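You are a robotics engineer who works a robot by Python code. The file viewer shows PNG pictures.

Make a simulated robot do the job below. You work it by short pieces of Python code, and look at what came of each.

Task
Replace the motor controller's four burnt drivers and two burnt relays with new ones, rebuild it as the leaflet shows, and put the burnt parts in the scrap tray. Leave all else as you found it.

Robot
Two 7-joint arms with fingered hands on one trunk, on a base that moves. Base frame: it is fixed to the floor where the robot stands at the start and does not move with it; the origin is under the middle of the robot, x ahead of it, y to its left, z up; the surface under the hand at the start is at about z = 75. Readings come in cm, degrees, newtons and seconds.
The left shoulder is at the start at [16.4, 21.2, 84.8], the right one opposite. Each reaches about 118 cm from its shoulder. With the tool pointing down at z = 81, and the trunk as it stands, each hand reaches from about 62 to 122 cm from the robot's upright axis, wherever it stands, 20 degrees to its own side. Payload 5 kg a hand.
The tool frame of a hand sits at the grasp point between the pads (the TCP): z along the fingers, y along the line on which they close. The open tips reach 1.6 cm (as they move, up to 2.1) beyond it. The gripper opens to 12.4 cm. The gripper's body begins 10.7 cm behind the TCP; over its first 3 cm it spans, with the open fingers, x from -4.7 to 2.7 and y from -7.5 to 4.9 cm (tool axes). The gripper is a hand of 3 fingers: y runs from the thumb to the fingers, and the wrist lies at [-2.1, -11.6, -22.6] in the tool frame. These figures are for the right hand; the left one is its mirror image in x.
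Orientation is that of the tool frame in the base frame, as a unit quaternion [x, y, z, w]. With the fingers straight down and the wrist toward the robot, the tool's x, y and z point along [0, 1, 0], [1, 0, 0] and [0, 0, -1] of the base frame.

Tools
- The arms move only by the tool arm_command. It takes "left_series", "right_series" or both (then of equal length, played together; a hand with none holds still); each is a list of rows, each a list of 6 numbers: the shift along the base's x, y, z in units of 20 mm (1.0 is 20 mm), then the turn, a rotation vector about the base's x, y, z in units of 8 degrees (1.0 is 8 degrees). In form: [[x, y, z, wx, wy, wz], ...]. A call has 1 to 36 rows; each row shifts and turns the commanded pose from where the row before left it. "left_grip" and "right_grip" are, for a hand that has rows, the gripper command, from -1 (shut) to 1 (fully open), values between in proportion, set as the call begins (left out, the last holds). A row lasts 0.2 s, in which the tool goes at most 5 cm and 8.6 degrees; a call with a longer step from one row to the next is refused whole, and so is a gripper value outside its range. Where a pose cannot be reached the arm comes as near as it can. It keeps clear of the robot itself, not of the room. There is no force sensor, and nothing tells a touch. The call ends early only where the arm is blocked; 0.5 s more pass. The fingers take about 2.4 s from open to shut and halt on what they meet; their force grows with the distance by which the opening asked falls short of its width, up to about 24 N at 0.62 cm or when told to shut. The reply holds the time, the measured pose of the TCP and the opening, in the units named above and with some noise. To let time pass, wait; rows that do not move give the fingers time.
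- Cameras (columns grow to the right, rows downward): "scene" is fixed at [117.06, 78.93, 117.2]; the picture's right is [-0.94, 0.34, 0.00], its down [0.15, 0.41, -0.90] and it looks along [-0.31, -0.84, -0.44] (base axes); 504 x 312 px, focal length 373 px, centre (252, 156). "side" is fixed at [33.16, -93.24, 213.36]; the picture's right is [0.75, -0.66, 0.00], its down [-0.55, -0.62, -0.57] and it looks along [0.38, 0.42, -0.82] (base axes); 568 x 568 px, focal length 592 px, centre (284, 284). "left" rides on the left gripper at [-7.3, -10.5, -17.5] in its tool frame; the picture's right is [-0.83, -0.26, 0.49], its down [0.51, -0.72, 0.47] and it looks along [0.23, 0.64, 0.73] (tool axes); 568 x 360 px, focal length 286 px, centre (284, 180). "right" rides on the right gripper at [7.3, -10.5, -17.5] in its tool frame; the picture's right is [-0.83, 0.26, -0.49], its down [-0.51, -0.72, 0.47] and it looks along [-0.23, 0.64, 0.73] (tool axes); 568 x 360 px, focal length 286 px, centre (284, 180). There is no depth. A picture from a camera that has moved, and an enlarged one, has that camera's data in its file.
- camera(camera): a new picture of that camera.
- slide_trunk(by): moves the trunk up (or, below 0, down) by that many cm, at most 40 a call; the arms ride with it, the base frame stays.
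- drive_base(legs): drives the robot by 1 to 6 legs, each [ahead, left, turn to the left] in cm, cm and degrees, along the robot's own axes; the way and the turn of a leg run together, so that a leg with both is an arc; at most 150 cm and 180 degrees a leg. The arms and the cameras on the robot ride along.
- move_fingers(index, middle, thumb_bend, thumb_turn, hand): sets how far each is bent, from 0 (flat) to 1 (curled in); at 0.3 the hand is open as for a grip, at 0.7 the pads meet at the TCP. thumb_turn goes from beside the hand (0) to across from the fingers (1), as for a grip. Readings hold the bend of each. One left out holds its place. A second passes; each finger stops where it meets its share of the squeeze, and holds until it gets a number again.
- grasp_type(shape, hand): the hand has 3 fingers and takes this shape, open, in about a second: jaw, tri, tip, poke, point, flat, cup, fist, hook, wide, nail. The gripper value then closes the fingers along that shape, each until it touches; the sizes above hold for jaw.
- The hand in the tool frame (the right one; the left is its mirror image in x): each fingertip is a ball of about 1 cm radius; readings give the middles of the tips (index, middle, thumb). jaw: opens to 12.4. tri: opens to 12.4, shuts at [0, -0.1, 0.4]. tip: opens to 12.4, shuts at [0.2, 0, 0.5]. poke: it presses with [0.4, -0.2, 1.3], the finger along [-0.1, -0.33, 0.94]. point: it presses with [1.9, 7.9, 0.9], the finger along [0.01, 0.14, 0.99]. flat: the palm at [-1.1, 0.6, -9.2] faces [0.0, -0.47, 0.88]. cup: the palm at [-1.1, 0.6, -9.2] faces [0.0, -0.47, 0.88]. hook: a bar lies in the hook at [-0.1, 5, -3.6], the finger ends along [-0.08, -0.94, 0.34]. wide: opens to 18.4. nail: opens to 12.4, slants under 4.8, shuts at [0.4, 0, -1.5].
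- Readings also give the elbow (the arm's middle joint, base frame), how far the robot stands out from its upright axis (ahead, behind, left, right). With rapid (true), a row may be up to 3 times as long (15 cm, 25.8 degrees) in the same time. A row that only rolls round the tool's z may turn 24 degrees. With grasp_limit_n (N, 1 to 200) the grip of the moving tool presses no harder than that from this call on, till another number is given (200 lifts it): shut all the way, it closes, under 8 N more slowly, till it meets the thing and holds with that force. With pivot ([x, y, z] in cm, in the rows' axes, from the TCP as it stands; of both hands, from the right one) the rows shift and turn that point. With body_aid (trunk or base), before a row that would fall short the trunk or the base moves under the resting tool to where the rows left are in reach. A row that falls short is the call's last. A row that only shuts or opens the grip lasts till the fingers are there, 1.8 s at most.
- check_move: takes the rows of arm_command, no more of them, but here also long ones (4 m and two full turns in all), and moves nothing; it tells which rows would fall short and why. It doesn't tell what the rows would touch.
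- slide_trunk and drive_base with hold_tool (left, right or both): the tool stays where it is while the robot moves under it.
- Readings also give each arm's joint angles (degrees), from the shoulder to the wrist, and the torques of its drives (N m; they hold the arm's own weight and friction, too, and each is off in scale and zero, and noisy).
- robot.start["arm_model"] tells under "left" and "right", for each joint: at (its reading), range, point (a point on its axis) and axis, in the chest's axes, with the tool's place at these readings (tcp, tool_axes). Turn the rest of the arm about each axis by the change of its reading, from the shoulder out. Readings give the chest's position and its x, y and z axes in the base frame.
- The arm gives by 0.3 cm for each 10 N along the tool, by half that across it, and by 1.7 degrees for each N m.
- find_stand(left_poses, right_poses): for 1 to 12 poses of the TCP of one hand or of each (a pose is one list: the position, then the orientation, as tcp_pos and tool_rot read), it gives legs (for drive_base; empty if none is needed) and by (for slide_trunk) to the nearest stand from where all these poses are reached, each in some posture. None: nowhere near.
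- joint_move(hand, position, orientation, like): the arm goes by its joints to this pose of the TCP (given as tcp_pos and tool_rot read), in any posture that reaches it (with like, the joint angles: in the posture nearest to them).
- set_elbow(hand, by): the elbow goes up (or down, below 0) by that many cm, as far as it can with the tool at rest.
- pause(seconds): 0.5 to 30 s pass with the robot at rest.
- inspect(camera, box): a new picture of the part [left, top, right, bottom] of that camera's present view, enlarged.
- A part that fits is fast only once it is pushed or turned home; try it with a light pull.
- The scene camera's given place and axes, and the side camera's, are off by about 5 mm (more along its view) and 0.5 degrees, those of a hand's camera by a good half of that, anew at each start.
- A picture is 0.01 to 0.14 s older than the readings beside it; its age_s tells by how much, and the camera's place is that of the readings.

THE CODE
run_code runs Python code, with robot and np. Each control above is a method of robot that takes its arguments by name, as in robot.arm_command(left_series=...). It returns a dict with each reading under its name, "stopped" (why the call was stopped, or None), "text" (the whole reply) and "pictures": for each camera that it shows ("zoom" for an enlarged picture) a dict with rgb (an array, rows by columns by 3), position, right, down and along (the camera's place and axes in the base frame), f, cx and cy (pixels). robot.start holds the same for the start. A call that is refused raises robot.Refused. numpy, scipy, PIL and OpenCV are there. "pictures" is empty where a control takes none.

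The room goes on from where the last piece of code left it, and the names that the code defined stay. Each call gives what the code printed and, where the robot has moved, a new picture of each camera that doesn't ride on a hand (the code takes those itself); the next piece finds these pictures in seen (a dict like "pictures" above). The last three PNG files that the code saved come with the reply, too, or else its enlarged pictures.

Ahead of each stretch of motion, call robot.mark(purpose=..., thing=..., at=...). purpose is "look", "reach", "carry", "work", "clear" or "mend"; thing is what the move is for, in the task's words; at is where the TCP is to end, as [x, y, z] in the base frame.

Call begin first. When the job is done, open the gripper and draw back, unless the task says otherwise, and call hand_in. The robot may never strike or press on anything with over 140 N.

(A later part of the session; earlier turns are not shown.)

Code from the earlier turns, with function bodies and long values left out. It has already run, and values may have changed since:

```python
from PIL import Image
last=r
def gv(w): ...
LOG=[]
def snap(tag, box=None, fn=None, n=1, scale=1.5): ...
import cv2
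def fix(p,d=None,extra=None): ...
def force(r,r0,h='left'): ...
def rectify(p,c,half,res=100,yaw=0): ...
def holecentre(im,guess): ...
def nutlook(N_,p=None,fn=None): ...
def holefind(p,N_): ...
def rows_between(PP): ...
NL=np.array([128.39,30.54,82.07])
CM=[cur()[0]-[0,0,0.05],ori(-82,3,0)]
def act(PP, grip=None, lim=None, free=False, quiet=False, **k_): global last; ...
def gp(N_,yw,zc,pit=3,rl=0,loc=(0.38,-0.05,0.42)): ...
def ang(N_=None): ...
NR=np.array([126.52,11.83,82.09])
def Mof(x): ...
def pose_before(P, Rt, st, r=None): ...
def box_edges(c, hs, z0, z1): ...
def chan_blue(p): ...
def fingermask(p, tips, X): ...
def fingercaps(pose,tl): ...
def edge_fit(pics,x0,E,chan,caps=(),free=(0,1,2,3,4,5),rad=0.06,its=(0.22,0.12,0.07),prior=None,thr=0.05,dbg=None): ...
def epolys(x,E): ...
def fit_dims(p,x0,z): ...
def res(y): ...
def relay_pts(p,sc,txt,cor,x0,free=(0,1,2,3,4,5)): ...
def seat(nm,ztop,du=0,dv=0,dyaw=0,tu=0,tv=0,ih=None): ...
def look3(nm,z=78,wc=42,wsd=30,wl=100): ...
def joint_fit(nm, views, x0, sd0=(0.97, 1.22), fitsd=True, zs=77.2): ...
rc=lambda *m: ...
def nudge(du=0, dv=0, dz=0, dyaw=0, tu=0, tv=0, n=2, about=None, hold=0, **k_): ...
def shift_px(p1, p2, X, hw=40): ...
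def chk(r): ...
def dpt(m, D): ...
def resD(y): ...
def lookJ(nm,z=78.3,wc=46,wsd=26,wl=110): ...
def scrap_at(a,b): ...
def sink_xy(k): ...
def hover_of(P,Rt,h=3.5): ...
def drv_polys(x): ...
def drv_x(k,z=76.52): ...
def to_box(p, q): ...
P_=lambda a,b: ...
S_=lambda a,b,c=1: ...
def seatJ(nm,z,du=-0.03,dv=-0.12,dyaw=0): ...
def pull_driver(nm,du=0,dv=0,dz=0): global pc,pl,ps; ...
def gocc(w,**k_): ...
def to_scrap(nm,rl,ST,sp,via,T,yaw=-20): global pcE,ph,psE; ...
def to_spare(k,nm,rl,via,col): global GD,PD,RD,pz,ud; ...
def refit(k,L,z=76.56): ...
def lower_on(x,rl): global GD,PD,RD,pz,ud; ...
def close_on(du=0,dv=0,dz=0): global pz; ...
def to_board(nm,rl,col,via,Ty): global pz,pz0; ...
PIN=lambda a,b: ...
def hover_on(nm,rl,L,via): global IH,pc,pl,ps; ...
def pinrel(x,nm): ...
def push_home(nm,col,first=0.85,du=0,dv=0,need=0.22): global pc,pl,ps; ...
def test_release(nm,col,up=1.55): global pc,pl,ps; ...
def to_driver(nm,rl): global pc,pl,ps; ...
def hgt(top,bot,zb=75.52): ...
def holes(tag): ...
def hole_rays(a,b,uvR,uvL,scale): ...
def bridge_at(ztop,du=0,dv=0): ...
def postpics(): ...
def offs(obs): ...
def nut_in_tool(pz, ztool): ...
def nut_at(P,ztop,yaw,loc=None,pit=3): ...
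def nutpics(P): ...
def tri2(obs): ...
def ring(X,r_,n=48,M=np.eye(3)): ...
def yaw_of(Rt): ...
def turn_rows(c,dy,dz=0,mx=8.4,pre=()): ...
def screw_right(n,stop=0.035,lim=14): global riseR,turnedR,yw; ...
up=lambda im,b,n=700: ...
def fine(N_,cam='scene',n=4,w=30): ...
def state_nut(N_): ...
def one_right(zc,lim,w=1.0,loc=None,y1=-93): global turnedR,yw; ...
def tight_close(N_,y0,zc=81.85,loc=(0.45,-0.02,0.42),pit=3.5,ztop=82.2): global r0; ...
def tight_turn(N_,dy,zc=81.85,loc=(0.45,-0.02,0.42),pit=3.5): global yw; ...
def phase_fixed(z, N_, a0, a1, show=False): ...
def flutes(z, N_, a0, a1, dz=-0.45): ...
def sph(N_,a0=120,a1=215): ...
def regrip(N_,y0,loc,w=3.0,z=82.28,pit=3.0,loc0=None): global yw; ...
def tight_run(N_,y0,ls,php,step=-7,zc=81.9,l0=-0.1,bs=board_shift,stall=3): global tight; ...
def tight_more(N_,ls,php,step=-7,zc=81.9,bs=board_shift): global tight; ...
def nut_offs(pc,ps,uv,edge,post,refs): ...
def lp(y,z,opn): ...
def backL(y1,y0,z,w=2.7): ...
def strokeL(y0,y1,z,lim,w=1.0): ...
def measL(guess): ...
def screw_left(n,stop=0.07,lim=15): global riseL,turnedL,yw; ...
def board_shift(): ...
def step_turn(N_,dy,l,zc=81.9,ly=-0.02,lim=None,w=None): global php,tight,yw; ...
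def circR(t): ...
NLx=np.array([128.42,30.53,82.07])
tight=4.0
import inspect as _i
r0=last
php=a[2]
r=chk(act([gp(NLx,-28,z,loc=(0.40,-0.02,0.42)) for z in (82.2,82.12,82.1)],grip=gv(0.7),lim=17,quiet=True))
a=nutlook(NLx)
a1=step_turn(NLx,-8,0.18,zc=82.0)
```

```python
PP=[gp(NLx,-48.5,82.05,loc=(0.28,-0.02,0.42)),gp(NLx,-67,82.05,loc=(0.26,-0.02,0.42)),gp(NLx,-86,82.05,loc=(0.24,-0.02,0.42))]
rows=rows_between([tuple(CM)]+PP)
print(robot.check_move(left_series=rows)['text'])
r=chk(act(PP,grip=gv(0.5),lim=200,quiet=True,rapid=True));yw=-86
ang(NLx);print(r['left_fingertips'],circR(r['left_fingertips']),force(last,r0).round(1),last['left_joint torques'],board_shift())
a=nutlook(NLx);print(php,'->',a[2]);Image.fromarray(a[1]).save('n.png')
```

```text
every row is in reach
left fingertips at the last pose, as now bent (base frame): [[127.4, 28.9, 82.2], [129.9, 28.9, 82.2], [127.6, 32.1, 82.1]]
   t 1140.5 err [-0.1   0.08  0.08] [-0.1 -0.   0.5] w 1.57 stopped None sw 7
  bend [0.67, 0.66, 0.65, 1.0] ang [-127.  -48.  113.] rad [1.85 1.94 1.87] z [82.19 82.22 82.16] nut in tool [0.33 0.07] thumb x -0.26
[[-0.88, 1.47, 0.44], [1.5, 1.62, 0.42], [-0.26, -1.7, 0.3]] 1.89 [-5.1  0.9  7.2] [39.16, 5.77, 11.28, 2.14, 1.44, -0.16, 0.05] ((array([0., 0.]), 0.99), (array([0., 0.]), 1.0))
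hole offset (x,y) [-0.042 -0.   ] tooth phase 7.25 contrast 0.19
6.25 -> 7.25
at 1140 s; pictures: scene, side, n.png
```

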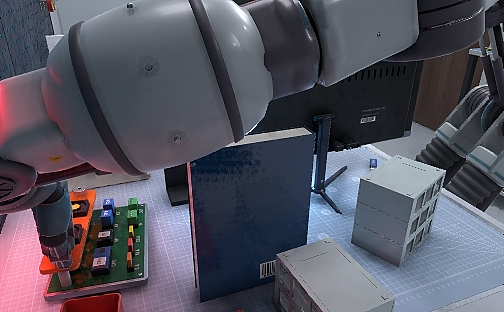

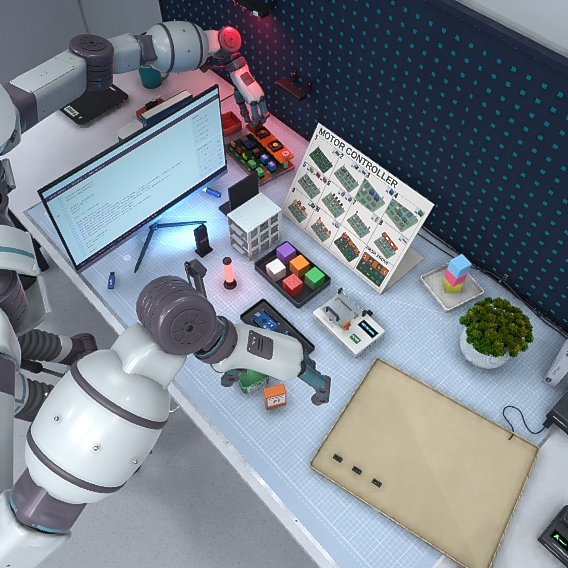

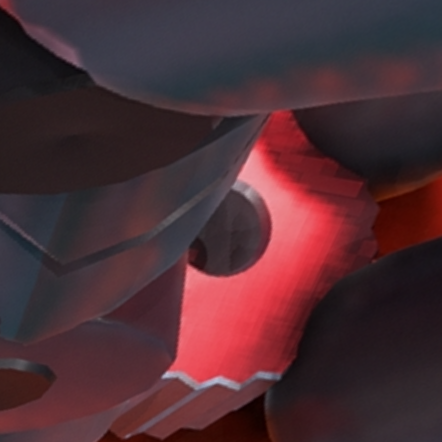

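```python
def haspic(v):
    return isinstance(v,dict) and 'rgb' in v and 'position' in v
out=[]
for k,v in list(globals().items()):
    if haspic(v):out.append((k,v))
    elif isinstance(v,(list,tuple)):
        for i,u in enumerate(v[:200]):
            if haspic(u):out.append((f'{k}[{i}]',u))
            elif isinstance(u,(list,tuple)):
                for j,w_ in enumerate(u[:10]):
                    if haspic(w_):out.append((f'{k}[{i}][{j}]',w_))
    elif isinstance(v,dict):
        for kk,u in v.items():
            if haspic(u):out.append((f'{k}[{kk!r}]',u))
print(len(out))
for k,v in out:
    print(k,np.round(v['position'],0),round(v['f']),v['rgb'].shape[:2],end=' | ')
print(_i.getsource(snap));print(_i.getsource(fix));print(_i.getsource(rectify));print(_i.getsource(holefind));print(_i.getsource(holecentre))
```

```text
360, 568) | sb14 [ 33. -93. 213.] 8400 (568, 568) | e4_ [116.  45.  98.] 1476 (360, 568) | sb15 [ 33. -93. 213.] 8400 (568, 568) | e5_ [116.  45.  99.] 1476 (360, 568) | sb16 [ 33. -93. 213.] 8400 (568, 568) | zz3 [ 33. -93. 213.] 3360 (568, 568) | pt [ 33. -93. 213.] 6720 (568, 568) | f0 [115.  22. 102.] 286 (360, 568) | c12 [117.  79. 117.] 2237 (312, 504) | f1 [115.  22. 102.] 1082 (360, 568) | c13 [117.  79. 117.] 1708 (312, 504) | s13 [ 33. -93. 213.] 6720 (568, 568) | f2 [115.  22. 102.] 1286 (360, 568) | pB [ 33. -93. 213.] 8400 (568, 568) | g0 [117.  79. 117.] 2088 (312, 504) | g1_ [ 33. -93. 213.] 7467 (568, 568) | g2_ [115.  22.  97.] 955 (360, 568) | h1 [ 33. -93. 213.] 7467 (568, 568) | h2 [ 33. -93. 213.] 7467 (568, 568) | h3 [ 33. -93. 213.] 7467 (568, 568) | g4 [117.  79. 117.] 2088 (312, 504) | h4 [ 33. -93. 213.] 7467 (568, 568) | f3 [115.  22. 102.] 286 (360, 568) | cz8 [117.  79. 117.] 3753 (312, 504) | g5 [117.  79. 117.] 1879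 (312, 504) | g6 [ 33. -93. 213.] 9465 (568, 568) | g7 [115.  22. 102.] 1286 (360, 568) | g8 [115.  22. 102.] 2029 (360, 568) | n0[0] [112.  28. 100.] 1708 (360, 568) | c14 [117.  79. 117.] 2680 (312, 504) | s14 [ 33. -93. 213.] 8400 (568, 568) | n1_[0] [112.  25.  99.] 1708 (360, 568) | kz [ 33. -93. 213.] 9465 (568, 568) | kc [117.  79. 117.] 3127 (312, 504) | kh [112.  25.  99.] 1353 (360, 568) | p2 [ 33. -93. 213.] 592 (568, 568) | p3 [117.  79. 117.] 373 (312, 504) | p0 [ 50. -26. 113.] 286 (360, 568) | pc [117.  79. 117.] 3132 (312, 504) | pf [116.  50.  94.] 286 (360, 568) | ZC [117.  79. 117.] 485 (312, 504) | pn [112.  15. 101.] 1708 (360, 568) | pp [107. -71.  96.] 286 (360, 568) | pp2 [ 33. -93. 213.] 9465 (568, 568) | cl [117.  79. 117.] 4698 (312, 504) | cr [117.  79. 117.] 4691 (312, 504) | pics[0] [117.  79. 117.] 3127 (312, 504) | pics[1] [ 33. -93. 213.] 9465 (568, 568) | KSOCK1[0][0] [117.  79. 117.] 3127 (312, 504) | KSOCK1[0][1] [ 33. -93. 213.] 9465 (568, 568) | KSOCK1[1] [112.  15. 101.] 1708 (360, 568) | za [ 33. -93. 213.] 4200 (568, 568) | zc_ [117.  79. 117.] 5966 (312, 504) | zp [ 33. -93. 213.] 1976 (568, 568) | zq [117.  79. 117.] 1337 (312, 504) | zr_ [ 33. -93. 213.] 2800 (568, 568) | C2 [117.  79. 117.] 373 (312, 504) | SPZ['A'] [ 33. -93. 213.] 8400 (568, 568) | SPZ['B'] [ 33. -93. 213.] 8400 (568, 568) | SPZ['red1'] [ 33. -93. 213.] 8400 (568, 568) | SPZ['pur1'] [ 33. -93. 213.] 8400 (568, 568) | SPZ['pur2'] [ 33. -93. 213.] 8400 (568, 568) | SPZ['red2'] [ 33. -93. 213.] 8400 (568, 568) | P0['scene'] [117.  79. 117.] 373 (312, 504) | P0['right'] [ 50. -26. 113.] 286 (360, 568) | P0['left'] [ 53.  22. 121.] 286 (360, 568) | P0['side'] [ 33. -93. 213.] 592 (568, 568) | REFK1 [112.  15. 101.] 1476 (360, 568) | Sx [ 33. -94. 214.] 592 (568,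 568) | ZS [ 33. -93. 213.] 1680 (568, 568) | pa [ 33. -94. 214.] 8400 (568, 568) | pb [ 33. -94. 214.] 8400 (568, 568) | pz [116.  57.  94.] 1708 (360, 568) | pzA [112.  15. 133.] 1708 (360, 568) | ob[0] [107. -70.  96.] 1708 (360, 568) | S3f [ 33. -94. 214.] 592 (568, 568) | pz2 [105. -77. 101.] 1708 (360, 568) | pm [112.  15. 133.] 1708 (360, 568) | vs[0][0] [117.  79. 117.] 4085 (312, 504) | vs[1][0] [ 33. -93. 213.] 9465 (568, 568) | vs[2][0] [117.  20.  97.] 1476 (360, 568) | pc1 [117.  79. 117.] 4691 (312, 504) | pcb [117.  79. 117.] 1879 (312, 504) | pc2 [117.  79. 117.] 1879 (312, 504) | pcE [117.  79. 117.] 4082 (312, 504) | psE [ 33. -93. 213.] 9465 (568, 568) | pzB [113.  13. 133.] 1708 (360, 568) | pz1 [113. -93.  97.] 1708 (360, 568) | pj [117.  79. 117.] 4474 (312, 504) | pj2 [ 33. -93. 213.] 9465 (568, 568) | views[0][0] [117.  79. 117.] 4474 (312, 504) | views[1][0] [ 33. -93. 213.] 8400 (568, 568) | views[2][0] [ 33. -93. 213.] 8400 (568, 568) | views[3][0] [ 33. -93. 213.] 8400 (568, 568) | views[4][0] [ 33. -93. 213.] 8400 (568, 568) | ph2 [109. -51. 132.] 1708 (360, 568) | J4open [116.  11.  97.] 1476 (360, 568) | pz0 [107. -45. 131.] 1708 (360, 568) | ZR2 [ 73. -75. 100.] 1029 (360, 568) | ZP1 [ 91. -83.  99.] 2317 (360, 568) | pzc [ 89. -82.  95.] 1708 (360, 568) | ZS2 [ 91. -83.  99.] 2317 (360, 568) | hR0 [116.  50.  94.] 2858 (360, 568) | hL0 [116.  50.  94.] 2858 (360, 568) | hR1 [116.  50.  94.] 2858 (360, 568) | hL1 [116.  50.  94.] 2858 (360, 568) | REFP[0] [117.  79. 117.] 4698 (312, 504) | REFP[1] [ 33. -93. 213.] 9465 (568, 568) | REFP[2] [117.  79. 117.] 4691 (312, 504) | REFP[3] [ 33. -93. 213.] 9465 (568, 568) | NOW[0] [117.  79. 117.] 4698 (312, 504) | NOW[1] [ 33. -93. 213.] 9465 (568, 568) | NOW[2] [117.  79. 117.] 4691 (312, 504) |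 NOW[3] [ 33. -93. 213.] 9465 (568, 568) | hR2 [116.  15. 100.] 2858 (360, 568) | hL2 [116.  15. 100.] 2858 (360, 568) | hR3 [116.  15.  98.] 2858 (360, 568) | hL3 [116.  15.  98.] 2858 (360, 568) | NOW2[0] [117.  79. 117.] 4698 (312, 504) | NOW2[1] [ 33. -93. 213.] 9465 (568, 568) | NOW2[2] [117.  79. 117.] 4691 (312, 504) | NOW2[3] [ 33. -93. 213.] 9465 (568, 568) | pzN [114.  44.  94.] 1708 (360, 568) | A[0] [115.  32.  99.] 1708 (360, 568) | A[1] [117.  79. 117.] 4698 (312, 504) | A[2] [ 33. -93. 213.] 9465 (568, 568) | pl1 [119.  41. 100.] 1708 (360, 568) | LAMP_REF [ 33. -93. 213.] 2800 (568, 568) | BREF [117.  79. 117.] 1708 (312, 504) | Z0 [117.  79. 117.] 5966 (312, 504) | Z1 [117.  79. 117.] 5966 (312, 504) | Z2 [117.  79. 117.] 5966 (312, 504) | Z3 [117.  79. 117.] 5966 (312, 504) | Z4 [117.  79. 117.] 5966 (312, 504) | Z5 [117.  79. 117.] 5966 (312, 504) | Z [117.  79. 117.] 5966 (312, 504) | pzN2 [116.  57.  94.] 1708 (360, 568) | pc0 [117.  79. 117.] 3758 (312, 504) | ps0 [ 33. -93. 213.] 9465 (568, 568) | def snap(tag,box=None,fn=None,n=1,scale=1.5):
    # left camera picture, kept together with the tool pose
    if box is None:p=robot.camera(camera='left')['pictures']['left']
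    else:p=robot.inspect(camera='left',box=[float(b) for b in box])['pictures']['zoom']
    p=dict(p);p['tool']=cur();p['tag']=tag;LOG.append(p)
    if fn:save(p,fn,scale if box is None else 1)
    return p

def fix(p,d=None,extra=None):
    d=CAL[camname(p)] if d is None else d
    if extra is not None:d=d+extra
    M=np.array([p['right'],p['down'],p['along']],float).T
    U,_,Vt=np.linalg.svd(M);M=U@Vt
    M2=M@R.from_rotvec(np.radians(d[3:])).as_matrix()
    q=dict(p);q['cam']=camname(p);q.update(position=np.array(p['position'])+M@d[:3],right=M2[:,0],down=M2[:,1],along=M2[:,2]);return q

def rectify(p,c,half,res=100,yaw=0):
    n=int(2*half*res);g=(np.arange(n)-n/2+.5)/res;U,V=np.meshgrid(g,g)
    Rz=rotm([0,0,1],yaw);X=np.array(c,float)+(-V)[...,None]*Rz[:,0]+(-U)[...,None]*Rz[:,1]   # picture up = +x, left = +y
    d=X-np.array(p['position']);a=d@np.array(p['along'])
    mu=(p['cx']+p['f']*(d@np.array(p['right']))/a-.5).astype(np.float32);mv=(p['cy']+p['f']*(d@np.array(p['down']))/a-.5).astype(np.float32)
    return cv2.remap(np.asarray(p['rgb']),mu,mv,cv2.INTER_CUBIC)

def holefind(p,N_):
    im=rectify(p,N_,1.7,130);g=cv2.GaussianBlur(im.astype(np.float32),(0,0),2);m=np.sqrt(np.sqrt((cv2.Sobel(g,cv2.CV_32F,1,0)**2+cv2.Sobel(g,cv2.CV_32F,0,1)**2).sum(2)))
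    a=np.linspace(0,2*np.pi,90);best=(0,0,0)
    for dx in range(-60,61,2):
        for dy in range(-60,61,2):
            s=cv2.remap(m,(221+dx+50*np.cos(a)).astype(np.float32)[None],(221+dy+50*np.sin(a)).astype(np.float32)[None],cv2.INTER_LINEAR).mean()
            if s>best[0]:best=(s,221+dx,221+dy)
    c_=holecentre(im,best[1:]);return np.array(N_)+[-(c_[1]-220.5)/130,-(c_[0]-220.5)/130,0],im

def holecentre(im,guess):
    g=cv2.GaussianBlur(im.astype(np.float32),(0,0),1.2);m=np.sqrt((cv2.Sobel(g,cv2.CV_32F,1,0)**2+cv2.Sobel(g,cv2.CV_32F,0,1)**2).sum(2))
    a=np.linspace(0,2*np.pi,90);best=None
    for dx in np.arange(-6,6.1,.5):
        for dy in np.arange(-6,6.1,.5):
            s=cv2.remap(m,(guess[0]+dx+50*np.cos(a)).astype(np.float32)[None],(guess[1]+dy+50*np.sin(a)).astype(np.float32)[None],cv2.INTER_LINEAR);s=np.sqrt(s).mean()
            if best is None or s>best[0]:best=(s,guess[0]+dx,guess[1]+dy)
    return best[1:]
at 1140 s; pictures: none, as the robot has not moved
```

```python
print(len(LOG))
def aim(p,z=82.07):
    h,w_=p['rgb'].shape[:2]
    d=np.array(p['along'])+np.array(p['right'])*(w_/2-p['cx'])/p['f']+np.array(p['down'])*(h/2-p['cy'])/p['f']
    O=np.array(p['position']);return O+d*(z-O[2])/d[2]
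s=''
for i,p in enumerate(LOG):
    if p['f']>900:
        t,Rt=p['tool'];a_=aim(p)
        if 80<t[2]<90 and t[0]>125.5:
            y_=Rt.apply([0,1,0]);s+=f"{i}:{p['tag']} t{t.round(1).tolist()} y{np.degrees(np.arctan2(y_[1],y_[0])):.0f} f{p['f']:.0f}\n"
L=s.split('\n');print(len(L));print('\n'.join(L[:150]))
```

```text
516
150
1:A1z t[126.3, 12.4, 89.5] y-80 f1082
4:A2z t[125.7, 12.4, 82.3] y-45 f1082
5:A3z t[125.7, 12.4, 82.3] y-45 f1082
6:A4z t[125.7, 12.3, 82.6] y-45 f1082
7:A5z t[125.9, 12.3, 83.2] y-45 f1082
9:nail2 t[126.1, 12.4, 84.8] y-45 f2705
84:N t[125.8, 32.0, 86.3] y18 f1708
87:N t[128.8, 30.8, 82.6] y38 f1708
90:N t[128.6, 30.3, 82.6] y10 f1708
93:N t[128.5, 30.6, 82.8] y52 f1352
98:N t[126.8, 49.5, 82.0] y-0 f1708
99:post t[126.8, 49.5, 82.0] y-0 f1708
101:N t[126.2, 11.9, 85.0] y-92 f1708
103:N t[126.4, 12.0, 82.5] y-92 f1708
105:N t[126.0, 11.9, 82.6] y-81 f1708
107:N t[126.0, 11.9, 82.5] y-70 f1708
109:N t[125.9, 11.4, 82.4] y-59 f1706
111:N t[126.3, 11.9, 82.6] y-88 f1708
113:N t[126.2, 11.9, 82.6] y-80 f1708
115:N t[126.1, 11.9, 82.5] y-73 f1706
117:N t[126.1, 11.8, 82.5] y-65 f1708
119:N t[126.2, 11.7, 82.5] y-56 f1706
121:N t[126.2, 11.4, 82.3] y-49 f1706
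123:N t[126.3, 11.9, 82.6] y-88 f1708
125:N t[126.4, 11.9, 82.6] y-80 f1708
127:N t[126.6, 11.9, 82.6] y-72 f1708
129:N t[126.5, 11.9, 82.6] y-64 f1708
131:N t[126.5, 11.8, 82.4] y-57 f1708
133:N t[126.6, 11.9, 82.5] y-49 f1708
135:N t[126.6, 11.9, 82.4] y-40 f1708
137:N t[126.2, 11.9, 82.6] y-90 f1708
139:N t[126.2, 12.0, 82.5] y-82 f1708
141:N t[126.1, 11.8, 82.4] y-74 f1708
143:N t[126.2, 11.9, 82.6] y-66 f1708
145:N t[126.1, 11.8, 82.6] y-59 f1708
147:N t[126.3, 11.7, 82.5] y-50 f1708
149:N t[126.3, 11.5, 82.4] y-42 f1708
151:N t[126.5, 11.5, 82.8] y-25 f1706
154:N t[127.0, 64.5, 82.0] y-10 f1708
155:N t[127.0, 64.5, 82.0] y-10 f1708
234:J4_z t[127.5, 15.6, 80.1] y-6 f1474
246:J4_z t[127.2, 15.6, 80.4] y-4 f1476
248:J4_z t[127.2, 15.6, 80.0] y-4 f1476
258:J3_z t[127.9, 19.5, 80.2] y-6 f1474
271:J3_z t[127.8, 19.3, 80.3] y-3 f1476
283:J2_z t[128.2, 23.0, 80.4] y-5 f1476
296:J2_z t[128.1, 23.2, 80.4] y-4 f1476
298:J2_z t[127.9, 23.2, 80.2] y-4 f1476
308:J1_z t[128.5, 26.9, 80.4] y-6 f1476
318:J1_z t[128.8, 26.8, 80.5] y-2 f1476
320:J1_z t[128.4, 26.9, 80.1] y-2 f1476
334:h2R t[127.8, 20.9, 82.6] y-6 f2858
335:h2L t[127.8, 20.9, 82.6] y-6 f2858
337:h3R t[127.6, 20.9, 81.9] y-6 f2858
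338:h3L t[127.6, 20.9, 81.9] y-6 f2858
339:h3R t[127.6, 21.0, 80.8] y-6 f2858
340:h3L t[127.6, 21.0, 80.8] y-6 f2858
343:N t[126.8, 49.6, 80.1] y-12 f1708
347:nh t[126.5, 11.5, 83.6] y-24 f1708
348:nh t[126.3, 11.4, 82.9] y-24 f1708
349:nh t[126.1, 11.8, 83.0] y-93 f1708
350:nh t[126.0, 11.8, 82.9] y-93 f1708
351:nh t[126.5, 11.4, 82.8] y-24 f1708
354:N t[126.4, 11.5, 82.8] y-24 f1708
356:N t[126.4, 11.5, 82.8] y-24 f1708
358:N t[126.1, 12.1, 82.5] y-93 f1708
360:N t[126.3, 11.5, 82.7] y-24 f1708
362:N t[125.9, 11.9, 82.5] y-93 f1708
364:N t[126.3, 11.5, 82.7] y-24 f1708
366:N t[126.3, 11.4, 82.5] y-24 f1708
368:N t[126.1, 11.4, 82.5] y-44 f1708
369:nh t[126.1, 11.4, 82.5] y-44 f1708
371:N t[125.8, 11.4, 82.5] y-51 f1708
373:N t[126.5, 11.9, 82.8] y-24 f1708
375:N t[126.5, 12.0, 82.5] y-31 f1706
377:N t[126.6, 12.1, 82.5] y-38 f1708
379:N t[126.6, 12.1, 82.5] y-45 f1708
381:N t[126.6, 12.1, 82.5] y-51 f1708
383:N t[126.5, 12.1, 82.5] y-59 f1706
385:N t[126.6, 12.1, 82.5] y-65 f1708
387:N t[126.7, 12.1, 82.5] y-72 f1708
389:N t[126.6, 12.1, 82.5] y-79 f1708
391:N t[126.7, 12.1, 82.5] y-86 f1708
393:N t[126.8, 11.8, 82.4] y-92 f1708
395:N t[126.5, 11.9, 82.7] y-24 f1708
396:nh t[126.5, 11.9, 82.7] y-24 f1708
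398:N t[126.6, 11.9, 82.6] y-31 f1708
400:N t[126.6, 11.9, 82.5] y-38 f1708
402:N t[126.7, 11.9, 82.5] y-45 f1708
404:N t[126.6, 11.9, 82.5] y-52 f1708
406:N t[126.7, 11.9, 82.5] y-59 f1708
408:N t[126.6, 12.0, 82.4] y-65 f1708
410:N t[126.6, 12.0, 82.4] y-72 f1706
412:N t[126.8, 11.8, 82.4] y-79 f1708
414:N t[126.5, 11.8, 82.6] y-24 f1708
415:nh t[126.5, 11.8, 82.6] y-24 f1708
417:N t[126.6, 11.8, 82.4] y-44 f1706
419:N t[126.4, 11.8, 82.5] y-51 f1708
421:N t[126.3, 11.9, 82.5] y-58 f1708
423:N t[126.3, 11.9, 82.5] y-65 f1708
425:N t[125.9, 11.6, 82.5] y-72 f1708
427:N t[126.7, 12.1, 82.7] y-24 f1708
429:N t[126.5, 12.1, 82.4] y-44 f1706
431:N t[126.6, 12.1, 82.4] y-51 f1708
433:N t[126.6, 12.2, 82.4] y-57 f1708
435:N t[127.0, 11.8, 82.4] y-65 f1708
441:nh t[128.6, 30.1, 83.7] y54 f1708
442:nh t[128.7, 30.0, 82.9] y54 f1708
443:nh t[128.1, 30.6, 82.9] y-82 f1708
444:nh t[127.9, 30.5, 82.9] y-82 f1708
446:N t[128.6, 30.4, 82.7] y54 f1708
448:N t[128.0, 30.5, 83.2] y-82 f1708
450:N t[128.4, 30.6, 82.6] y5 f1706
451:nh t[128.4, 30.6, 82.6] y5 f1708
453:N t[128.2, 30.2, 82.3] y-9 f1708
455:N t[128.4, 29.6, 82.4] y-16 f1708
456:nh t[128.4, 29.6, 82.4] y-16 f1708
458:N t[128.5, 30.6, 82.6] y-36 f1708
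459:nh t[128.5, 30.6, 82.6] y-36 f1708
461:N t[128.2, 30.4, 82.5] y-49 f1708
463:N t[128.0, 30.1, 82.4] y-56 f1708
465:N t[128.7, 30.8, 82.8] y-40 f1708
466:nh t[128.7, 30.8, 82.8] y-40 f1708
468:N t[128.3, 30.8, 82.4] y-40 f1708
469:nh t[128.3, 30.8, 82.4] y-40 f1708
471:N t[128.4, 30.8, 82.5] y-47 f1706
473:N t[128.3, 30.6, 82.5] y-54 f1706
475:N t[128.3, 30.4, 82.4] y-61 f1708
477:N t[128.3, 30.6, 82.5] y-68 f1708
479:N t[128.4, 30.5, 82.4] y-74 f1708
481:N t[128.2, 30.4, 82.5] y-81 f1706
483:N t[128.2, 30.5, 82.5] y-87 f1706
484:nh t[128.2, 30.5, 82.5] y-87 f1708
486:N t[128.3, 30.1, 82.7] y-0 f1708
488:N t[128.4, 30.1, 82.5] y-0 f1708
490:N t[128.4, 30.2, 82.5] y-8 f1708
492:N t[128.3, 30.3, 82.6] y-16 f1708
494:N t[128.3, 30.3, 82.6] y-24 f1706
496:N t[128.1, 30.0, 82.6] y-32 f1706
498:N t[128.4, 30.6, 82.6] y-31 f1708
500:N t[128.4, 30.5, 82.6] y-31 f1708
502:N t[128.4, 30.6, 82.3] y-38 f1708
503:nh t[128.4, 30.6, 82.3] y-38 f1708
505:N t[128.3, 30.7, 82.3] y-48 f1708
507:N t[128.2, 30.2, 82.6] y-28 f1708
509:N t[128.1, 30.2, 82.7] y-28 f1708
511:N t[128.0, 30.3, 82.5] y-40 f1708
513:N t[128.1, 30.4, 82.5] y-48 f1708
515:N t[128.1, 30.6, 82.6] y-86 f1708
at 1140 s; pictures: none, as the robot has not moved
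```

```python
def tile(i,N_):
    p=fix(LOG[i]);c,_=holefind(p,N_);im=rectify(p,c,0.75,300)
    d=np.array(p['position'])-c;tilt=np.degrees(np.arctan2(np.hypot(*d[:2]),d[2]));az=np.degrees(np.arctan2(d[1],d[0]))
    im=np.clip((im/255.)**0.7*255,0,255).astype(np.uint8).copy()
    cv2.putText(im,f'{i} tilt{tilt:.1f} az{az:.0f}',(5,20),0,0.6,(255,255,0),2);return im
NRn=np.array([126.4,11.75,82.07])
try:print(NR,NL)
except Exception as e:print(e)
T=[tile(84,NLx),tile(87,NLx),tile(101,NRn),tile(103,NRn),tile(427,NRn),tile(435,NRn),tile(507,NLx),tile(509,NLx)]
Image.fromarray(np.vstack([np.hstack(T[:4]),np.hstack(T[4:])])).save('a.png')
```

```text
[126.52  11.83  82.09] [128.39  30.54  82.07]
at 1140 s; pictures: a.png
```

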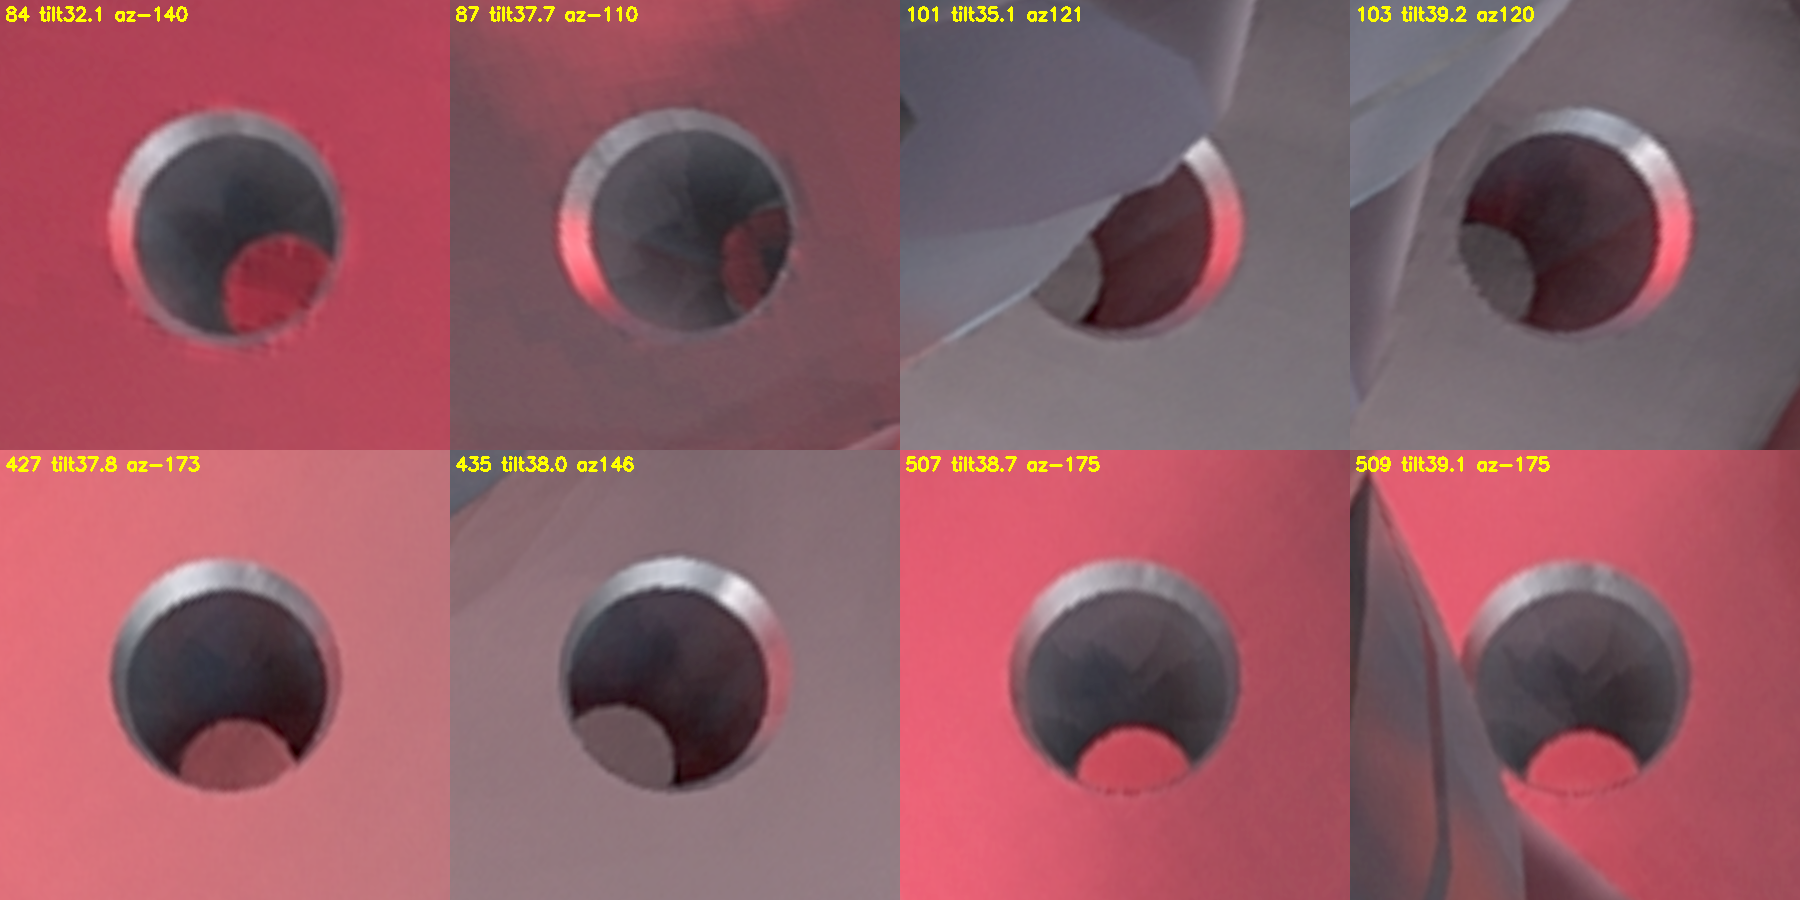

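```python
from scipy.optimize import least_squares
RES=300
def edgepts(im,c,r,angs,half=9):
    g=cv2.GaussianBlur(im.astype(np.float32),(0,0),1.5);out=[]
    rr=np.arange(-half,half+.01,0.25)+r
    for a in angs:
        x=(c[0]+rr*np.cos(a)).astype(np.float32)[None];y=(c[1]+rr*np.sin(a)).astype(np.float32)[None]
        pr=cv2.remap(g,x,y,cv2.INTER_CUBIC)[0];L_=pr@np.array([.299,.587,.114])
        d=np.linalg.norm(np.gradient(pr,axis=0),axis=1);d=cv2.GaussianBlur(d[None],(0,0),3)[0];k=d.argmax()
        if 2<k<len(rr)-3:out.append([c[0]+rr[k]*np.cos(a),c[1]+rr[k]*np.sin(a),d[k]])
    return np.array(out)
def cfit(P,c,r):
    w_=np.sqrt(P[:,2]/P[:,2].max())
    s=least_squares(lambda v:w_*(np.hypot(P[:,0]-v[0],P[:,1]-v[1])-r),c,loss='cauchy',f_scale=0.7);return s.x,np.median(np.abs(s.fun))
def postdepth(p,N_,dbg=False,RO=116,RP=58.5):
    p=fix(p);c,_=holefind(p,N_);im=rectify(p,c,0.75,RES);n=im.shape[0]
    d=np.array(p['position'])-c;hh=np.hypot(*d[:2]);u=d[:2]/hh;ui=np.array([-u[1],-u[0]]);a0=np.arctan2(ui[1],ui[0])
    co=np.array([n/2-.5]*2)
    for it in range(2):
        P=edgepts(im,co,RO,a0+np.pi+np.radians(np.arange(-110,111,3)),half=7);co,eo=cfit(P,co,RO)
    g=cv2.GaussianBlur(im.astype(np.float32),(0,0),2);m=np.sqrt((cv2.Sobel(g,cv2.CV_32F,1,0)**2+cv2.Sobel(g,cv2.CV_32F,0,1)**2).sum(2))
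    an=a0+np.pi+np.radians(np.arange(-60,61,3));best=(0,None)
    for s in np.arange(70,165,1.):
        for t in range(-16,17,2):
            cc=co+ui*s+np.array([-ui[1],ui[0]])*t
            v=np.sqrt(cv2.remap(m,(cc[0]+RP*np.cos(an)).astype(np.float32)[None],(cc[1]+RP*np.sin(an)).astype(np.float32)[None],cv2.INTER_LINEAR)).mean()
            if v>best[0]:best=(v,cc)
    cp=best[1]
    for it in range(2):
        P2=edgepts(im,cp,RP,an,half=7);cp,ep=cfit(P2,cp,RP)
    s=(cp-co)@ui/RES;t=(cp-co)@np.array([-ui[1],ui[0]])/RES
    depth=s*d[2]/(hh-s)
    if dbg:
        im=im.copy();cv2.circle(im,tuple(np.round(co*16).astype(int).tolist()),int(RO*16),(0,255,0),1,cv2.LINE_AA,4);cv2.circle(im,tuple(np.round(cp*16).astype(int).tolist()),int(RP*16),(0,255,255),1,cv2.LINE_AA,4)
        return depth,t,eo,ep,im
    return depth,t,eo,ep
T=[]
for i,N_ in [(84,NLx),(87,NLx),(101,NRn),(103,NRn),(427,NRn),(435,NRn),(507,NLx),(509,NLx)]:
    o=postdepth(LOG[i],N_,True);print(i,np.round(o[:4],3));T.append(o[4])
Image.fromarray(np.vstack([np.hstack(T[:4]),np.hstack(T[4:])])).save('a.png')
print('right nut series')
for i in [103,105,107,109,111,113,115,117,119,121,123,125,127,129,131,133,135,137,139,141,143,145,147,149,354,356,358,360,362,364,366,368,371,373,375,377,379,381,383,385,387,389,391,393,395,398,400,402,404,406,408,410,412,414,417,419,421,423,425,427,429,431,433,435]:
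    try:
        o=postdepth(LOG[i],NRn);print(i,np.round(o,3).tolist(),end='; ')
    except Exception as e:print(i,'x',end='; ')
print('\nleft nut series')
for i in [84,87,90,93,446,448,450,453,455,458,461,463,465,468,471,473,475,477,479,481,483,486,488,490,492,494,496,498,500,502,505,507,509,511,513,515]:
    try:
        o=postdepth(LOG[i],NLx);print(i,np.round(o,3).tolist(),end='; ')
    except Exception as e:print(i,'x',end='; ')
```

```text
84 [ 0.477 -0.004  0.405  0.472]
87 [ 0.487 -0.002  0.479  0.963]
101 [0.465 0.005 0.353 0.43 ]
103 [0.479 0.001 0.224 0.388]
427 [0.459 0.002 0.451 0.286]
435 [0.473 0.001 0.215 0.262]
507 [0.477 0.001 0.355 0.239]
509 [0.479 0.002 0.807 0.416]
right nut series
103 [0.479, 0.001, 0.224, 0.388]; 105 [0.48, 0.0, 0.353, 0.21]; 107 [0.477, 0.003, 0.21, 0.376]; 109 [0.684, -0.006, 0.655, 0.594]; 111 [0.484, 0.001, 0.301, 0.348]; 113 [0.48, 0.003, 0.239, 0.222]; 115 [0.479, 0.001, 0.207, 0.439]; 117 [0.477, 0.0, 0.184, 0.227]; 119 [0.484, 0.0, 0.402, 0.322]; 121 [0.35, -0.038, 0.972, 0.782]; 123 [0.49, 0.001, 0.437, 0.215]; 125 [0.482, 0.004, 0.28, 0.411]; 127 [0.479, 0.0, 0.255, 0.256]; 129 [0.484, 0.001, 0.288, 0.231]; 131 [0.48, -0.0, 0.203, 0.205]; 133 [0.483, 0.0, 0.225, 0.25]; 135 [0.483, -0.001, 0.258, 0.246]; 137 [0.483, 0.002, 0.24, 0.23]; 139 [0.485, 0.002, 0.277, 0.412]; 141 [0.485, 0.001, 0.282, 0.187]; 143 [0.483, 0.002, 0.252, 0.261]; 145 [0.487, 0.001, 0.235, 0.37]; 147 [0.489, 0.003, 0.263, 0.396]; 149 [0.327, 0.047, 0.557, 0.764]; 354 [0.494, 0.001, 0.486, 0.327]; 356 [0.494, 0.001, 0.435, 0.208]; 358 [0.487, 0.006, 0.181, 0.659]; 360 [0.485, 0.0, 0.524, 0.27]; 362 [0.317, -0.02, 0.324, 0.867]; 364 [0.473, 0.001, 0.327, 0.372]; 366 [0.488, 0.001, 0.597, 0.354]; 368 [0.271, -0.031, 0.708, 0.692]; 371 [0.311, -0.029,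 0.737, 0.459]; 373 [0.472, 0.002, 0.572, 0.259]; 375 [0.486, -0.001, 0.428, 0.229]; 377 [0.483, 0.001, 0.31, 0.234]; 379 [0.483, 0.0, 0.238, 0.203]; 381 [0.486, -0.0, 0.398, 0.222]; 383 [0.481, -0.0, 0.232, 0.231]; 385 [0.485, 0.001, 0.3, 0.232]; 387 [0.479, 0.001, 0.257, 0.218]; 389 [0.483, 0.003, 0.259, 0.269]; 391 [0.478, 0.002, 0.194, 0.408]; 393 [0.473, 0.002, 0.237, 0.241]; 395 [0.462, 0.002, 0.504, 0.221]; 398 [0.476, -0.0, 0.371, 0.24]; 400 [0.48, 0.0, 0.374, 0.251]; 402 [0.479, 0.0, 0.358, 0.248]; 404 [0.477, -0.001, 0.219, 0.241]; 406 [0.48, 0.001, 0.337, 0.253]; 408 [0.477, 0.001, 0.276, 0.219]; 410 [0.478, 0.002, 0.305, 0.195]; 412 [0.478, 0.001, 0.443, 0.279]; 414 [0.456, 0.001, 0.781, 0.412]; 417 [0.482, -0.002, 0.348, 0.425]; 419 [0.483, 0.002, 0.303, 0.284]; 421 [0.481, 0.002, 0.426, 0.229]; 423 [0.484, 0.002, 0.336, 0.234]; 425 [0.473, 0.015, 0.216, 0.352]; 427 [0.459, 0.002, 0.451, 0.286]; 429 [0.472, 0.001, 0.283, 0.233]; 431 [0.479, 0.001, 0.255, 0.387]; 433 [0.477, -0.001, 0.209, 0.39]; 435 [0.473, 0.001, 0.215, 0.262]; 
left nut series
84 [0.477, -0.004, 0.405, 0.472]; 87 [0.487, -0.002, 0.479, 0.963]; 90 [0.504, 0.0, 0.209, 0.385]; 93 [0.696, -0.007, 0.63, 1.029]; 446 [0.492, 0.002, 0.28, 0.502]; 448 [0.715, 0.016, 0.762, 0.914]; 450 [0.485, 0.004, 0.284, 0.71]; 453 [0.256, 0.049, 0.614, 0.547]; 455 [0.651, -0.062, 1.021, 1.402]; 458 [0.478, 0.002, 0.308, 0.368]; 461 [0.651, -0.064, 0.702, 0.918]; 463 [0.739, -0.061, 0.816, 0.506]; 465 [0.483, -0.0, 0.211, 0.168]; 468 [0.487, 0.0, 0.244, 0.388]; 471 [0.482, 0.001, 0.432, 0.397]; 473 [0.485, 0.001, 0.522, 0.314]; 475 [0.477, 0.002, 0.357, 0.286]; 477 [0.486, -0.003, 0.429, 0.456]; 479 [0.493, 0.004, 0.312, 0.586]; 481 [0.702, -0.044, 0.615, 1.849]; 483 [0.673, 0.064, 0.177, 0.686]; 486 [0.474, -0.0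, 0.414, 0.317]; 488 [0.484, 0.0, 0.317, 0.425]; 490 [0.484, 0.001, 0.338, 0.244]; 492 [0.481, 0.0, 0.378, 0.298]; 494 [0.483, -0.003, 0.601, 0.251]; 496 [0.472, 0.001, 0.386, 0.21]; 498 [0.48, 0.0, 0.273, 0.234]; 500 [0.483, -0.0, 0.277, 0.379]; 502 [0.481, -0.0, 0.264, 0.267]; 505 [0.477, 0.004, 0.619, 0.48]; 507 [0.477, 0.001, 0.355, 0.239]; 509 [0.479, 0.002, 0.807, 0.416]; 511 [0.475, 0.002, 0.456, 0.26]; 513 [0.485, 0.001, 0.579, 0.31]; 515 [0.703, 0.04, 0.222, 0.444];
at 1140 s; pictures: a.png
```

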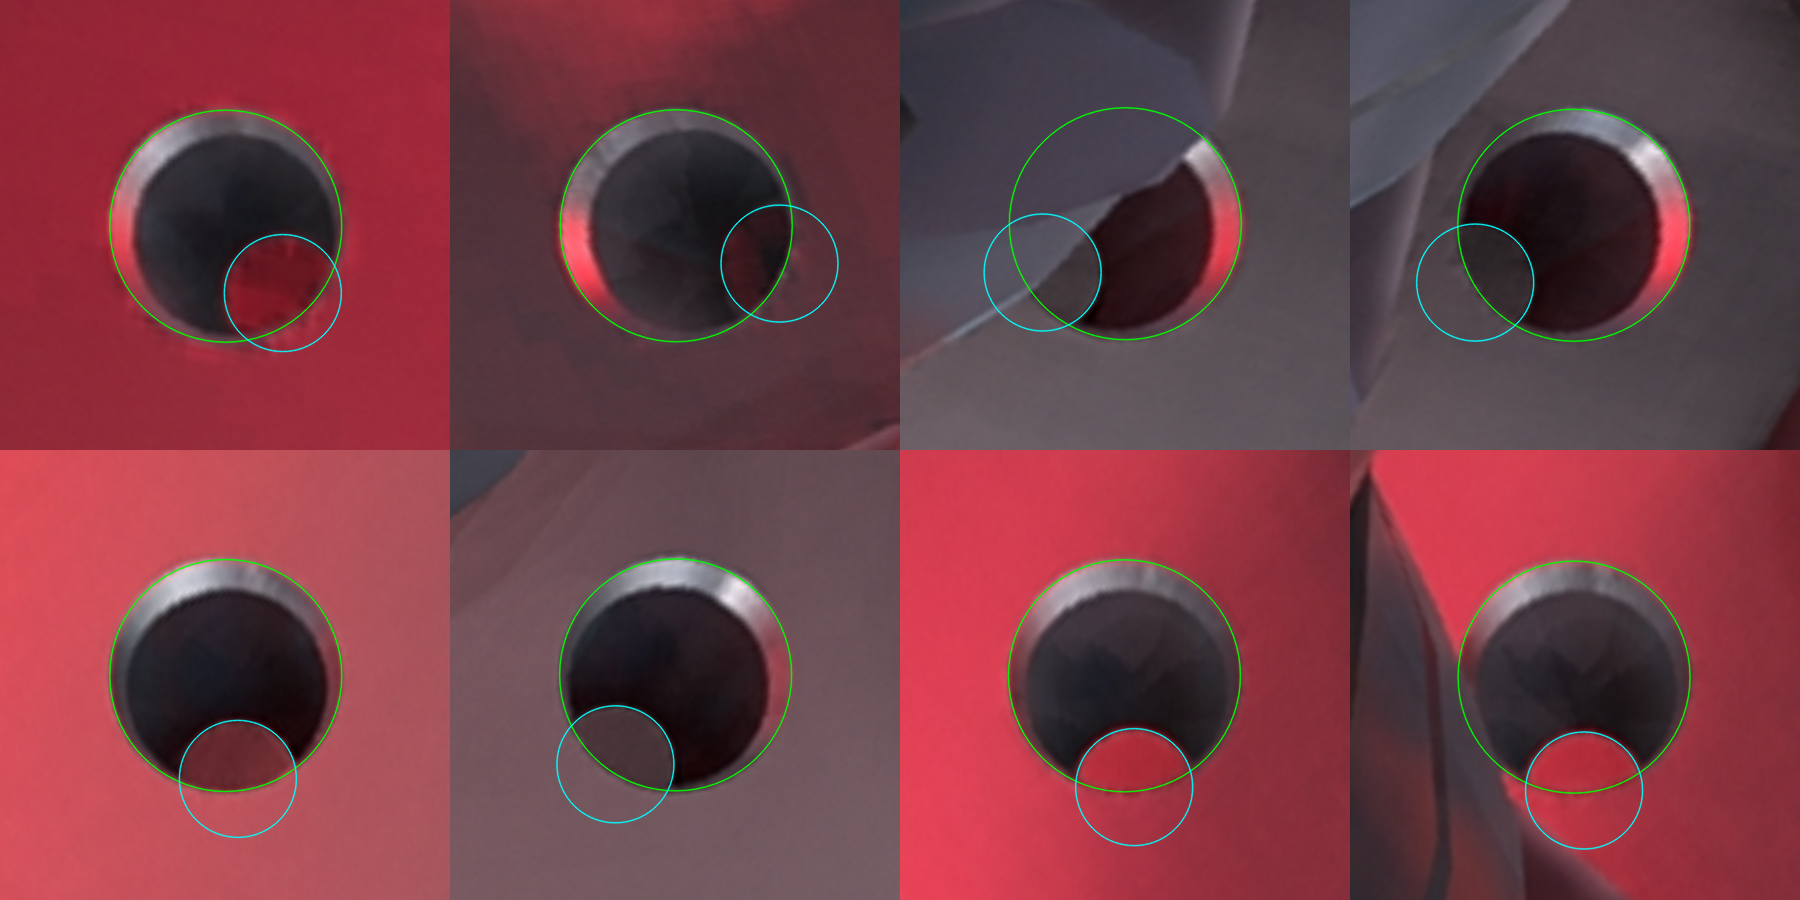

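```python
regrip(NLx,-28,(0.40,0,0.42),w=3.0,z=82.3,loc0=(0.3,0.05,0.42))
ang(NLx);r0=last
a=nutlook(NLx);php=a[2]
print(fine(NLx,'scene',w=34),fine(NLx,'scene',w=35),board_shift())
def rect2(p):
    p=fix(p);c,_=holefind(p,NLx);return rectify(p,c,1.5,300)
im=np.hstack([rect2(LOG[507]),rect2(a[0])])
Image.fromarray(im).save('n.png')
```

```text
t 1142.9 err [-0.08 -0.03  0.09] [ 0.1  0.1 -0.1] w 3.24 stopped None sw 26
  bend [0.61, 0.6, 0.6, 1.0] ang [-57.  -4. 161.] rad [2.66 2.79 2.81] z [82.56 82.53 82.34] nut in tool [0.46 0.04] thumb x 0.02
hole offset (x,y) [ 0.042 -0.019] tooth phase 6.75 contrast 0.44
(array([0.048, 0.049]), array([0.004, 0.004])) (array([0.044, 0.052]), array([0.003, 0.001])) ((array([0., 0.]), 0.99), (array([0., 0.]), 1.0))
at 1143 s; pictures: scene, side, n.png
```

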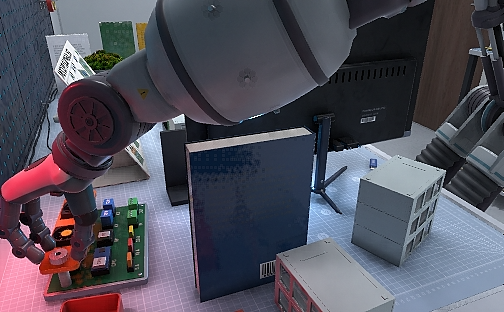

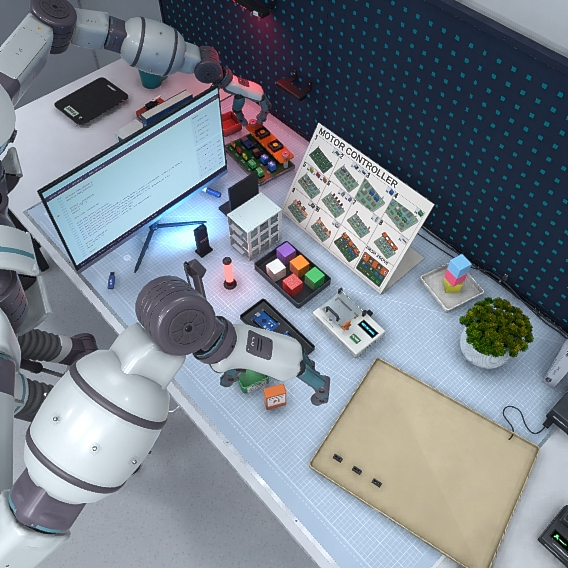

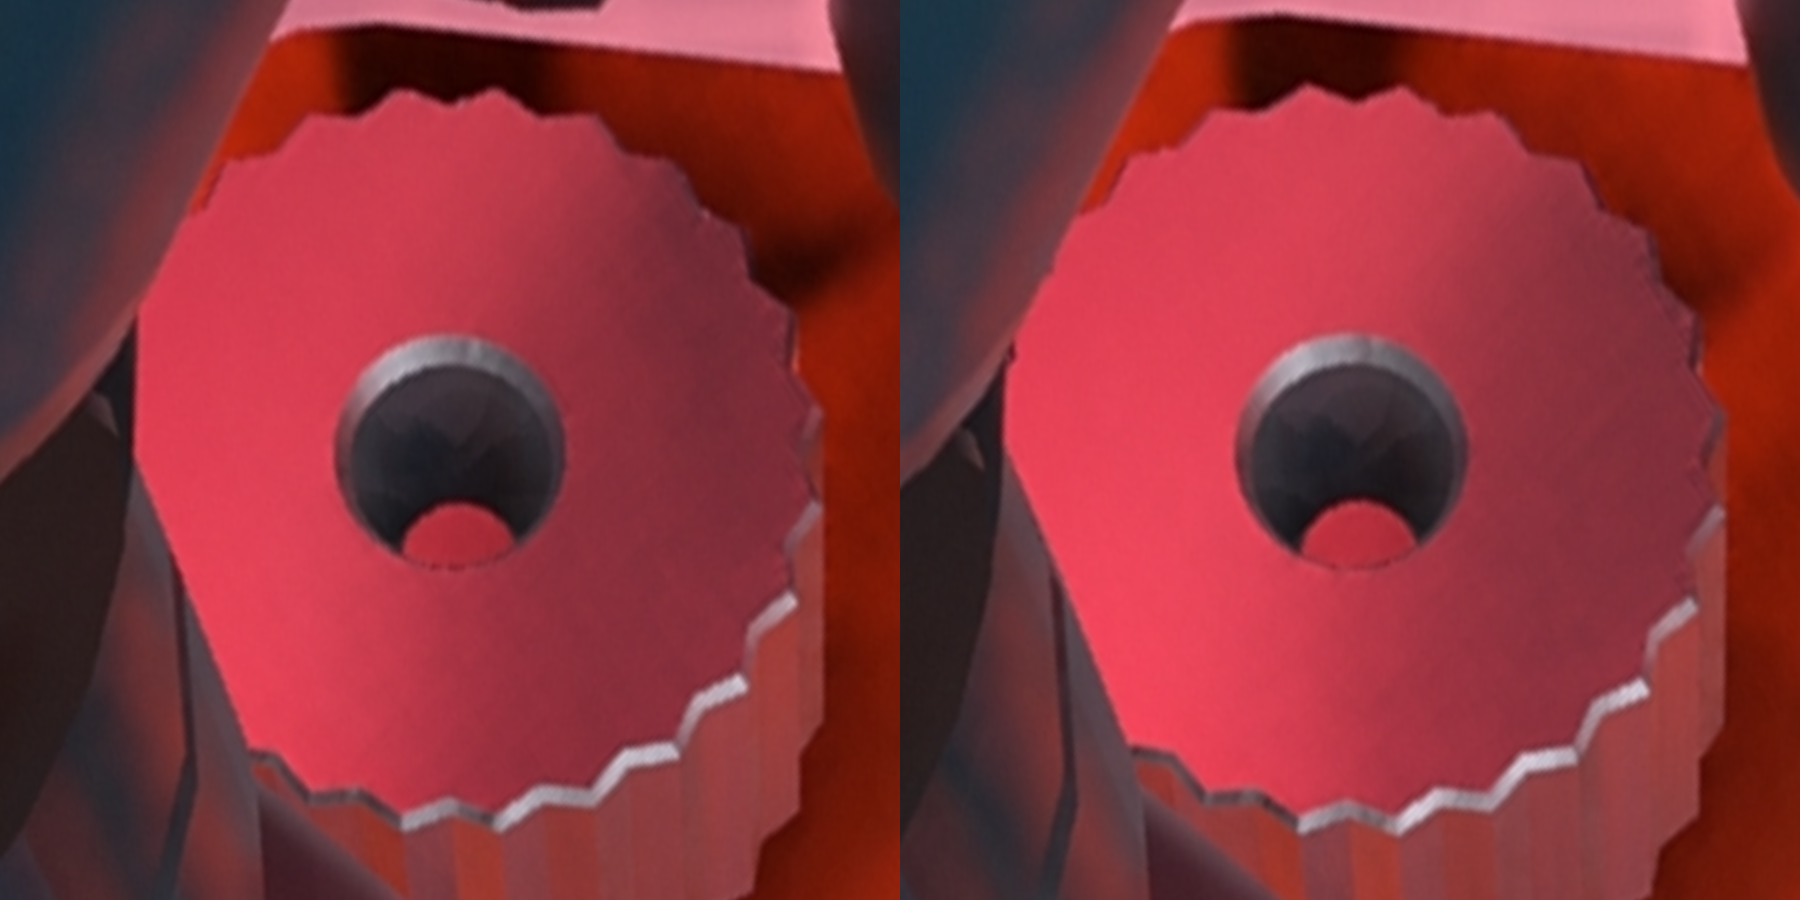

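```python
robot.mark(purpose='work',thing='left thumb nut (tighten)',at=[float(x) for x in gp(NLx,-86,82.05,loc=(0.26,-0.02,0.42))[0]])
r=chk(act([gp(NLx,-28,z,loc=(0.38,-0.02,0.42)) for z in (82.15,82.05,82.0)]+[gp(NLx,-42,82.0,loc=(0.32,-0.02,0.42))],grip=gv(0.5),lim=200,quiet=True,rapid=True));yw=-42
def rep():
    global php,tight
    ang(NLx);print(last['left_fingertips'],circR(last['left_fingertips']),force(last,r0).round(1),last['left_joint torques'][4:],board_shift()[0])
    a=nutlook(NLx);d=(php-a[2]+1.5)%15-1.5;php=a[2];tight+=d;print('turned',d,'total',tight);Image.fromarray(a[1]).save('n.png');return d
rep()
```

```text
t 1144.3 err [-0.26 -0.22 -0.09] [0.  0.2 0. ] w 1.2 stopped None sw 16
  bend [0.71, 0.67, 0.67, 1.0] ang [-107.   -9. -173.] rad [1.69 1.76 1.71] z [82.16 82.02 82.14] nut in tool [0.66 0.04] thumb x -0.62
[[-0.87, 0.74, 0.21], [1.63, 1.5, 0.38], [-0.62, -1.09, 0.14]] 1.74 [3.2 6.4 7. ] [-0.29, 2.7, -0.07] (array([0., 0.]), 0.99)
hole offset (x,y) [ 0.027 -0.223] tooth phase 2.5 contrast 0.06
turned 4.25 total 11.25
at 1144 s; pictures: scene, side, n.png
```

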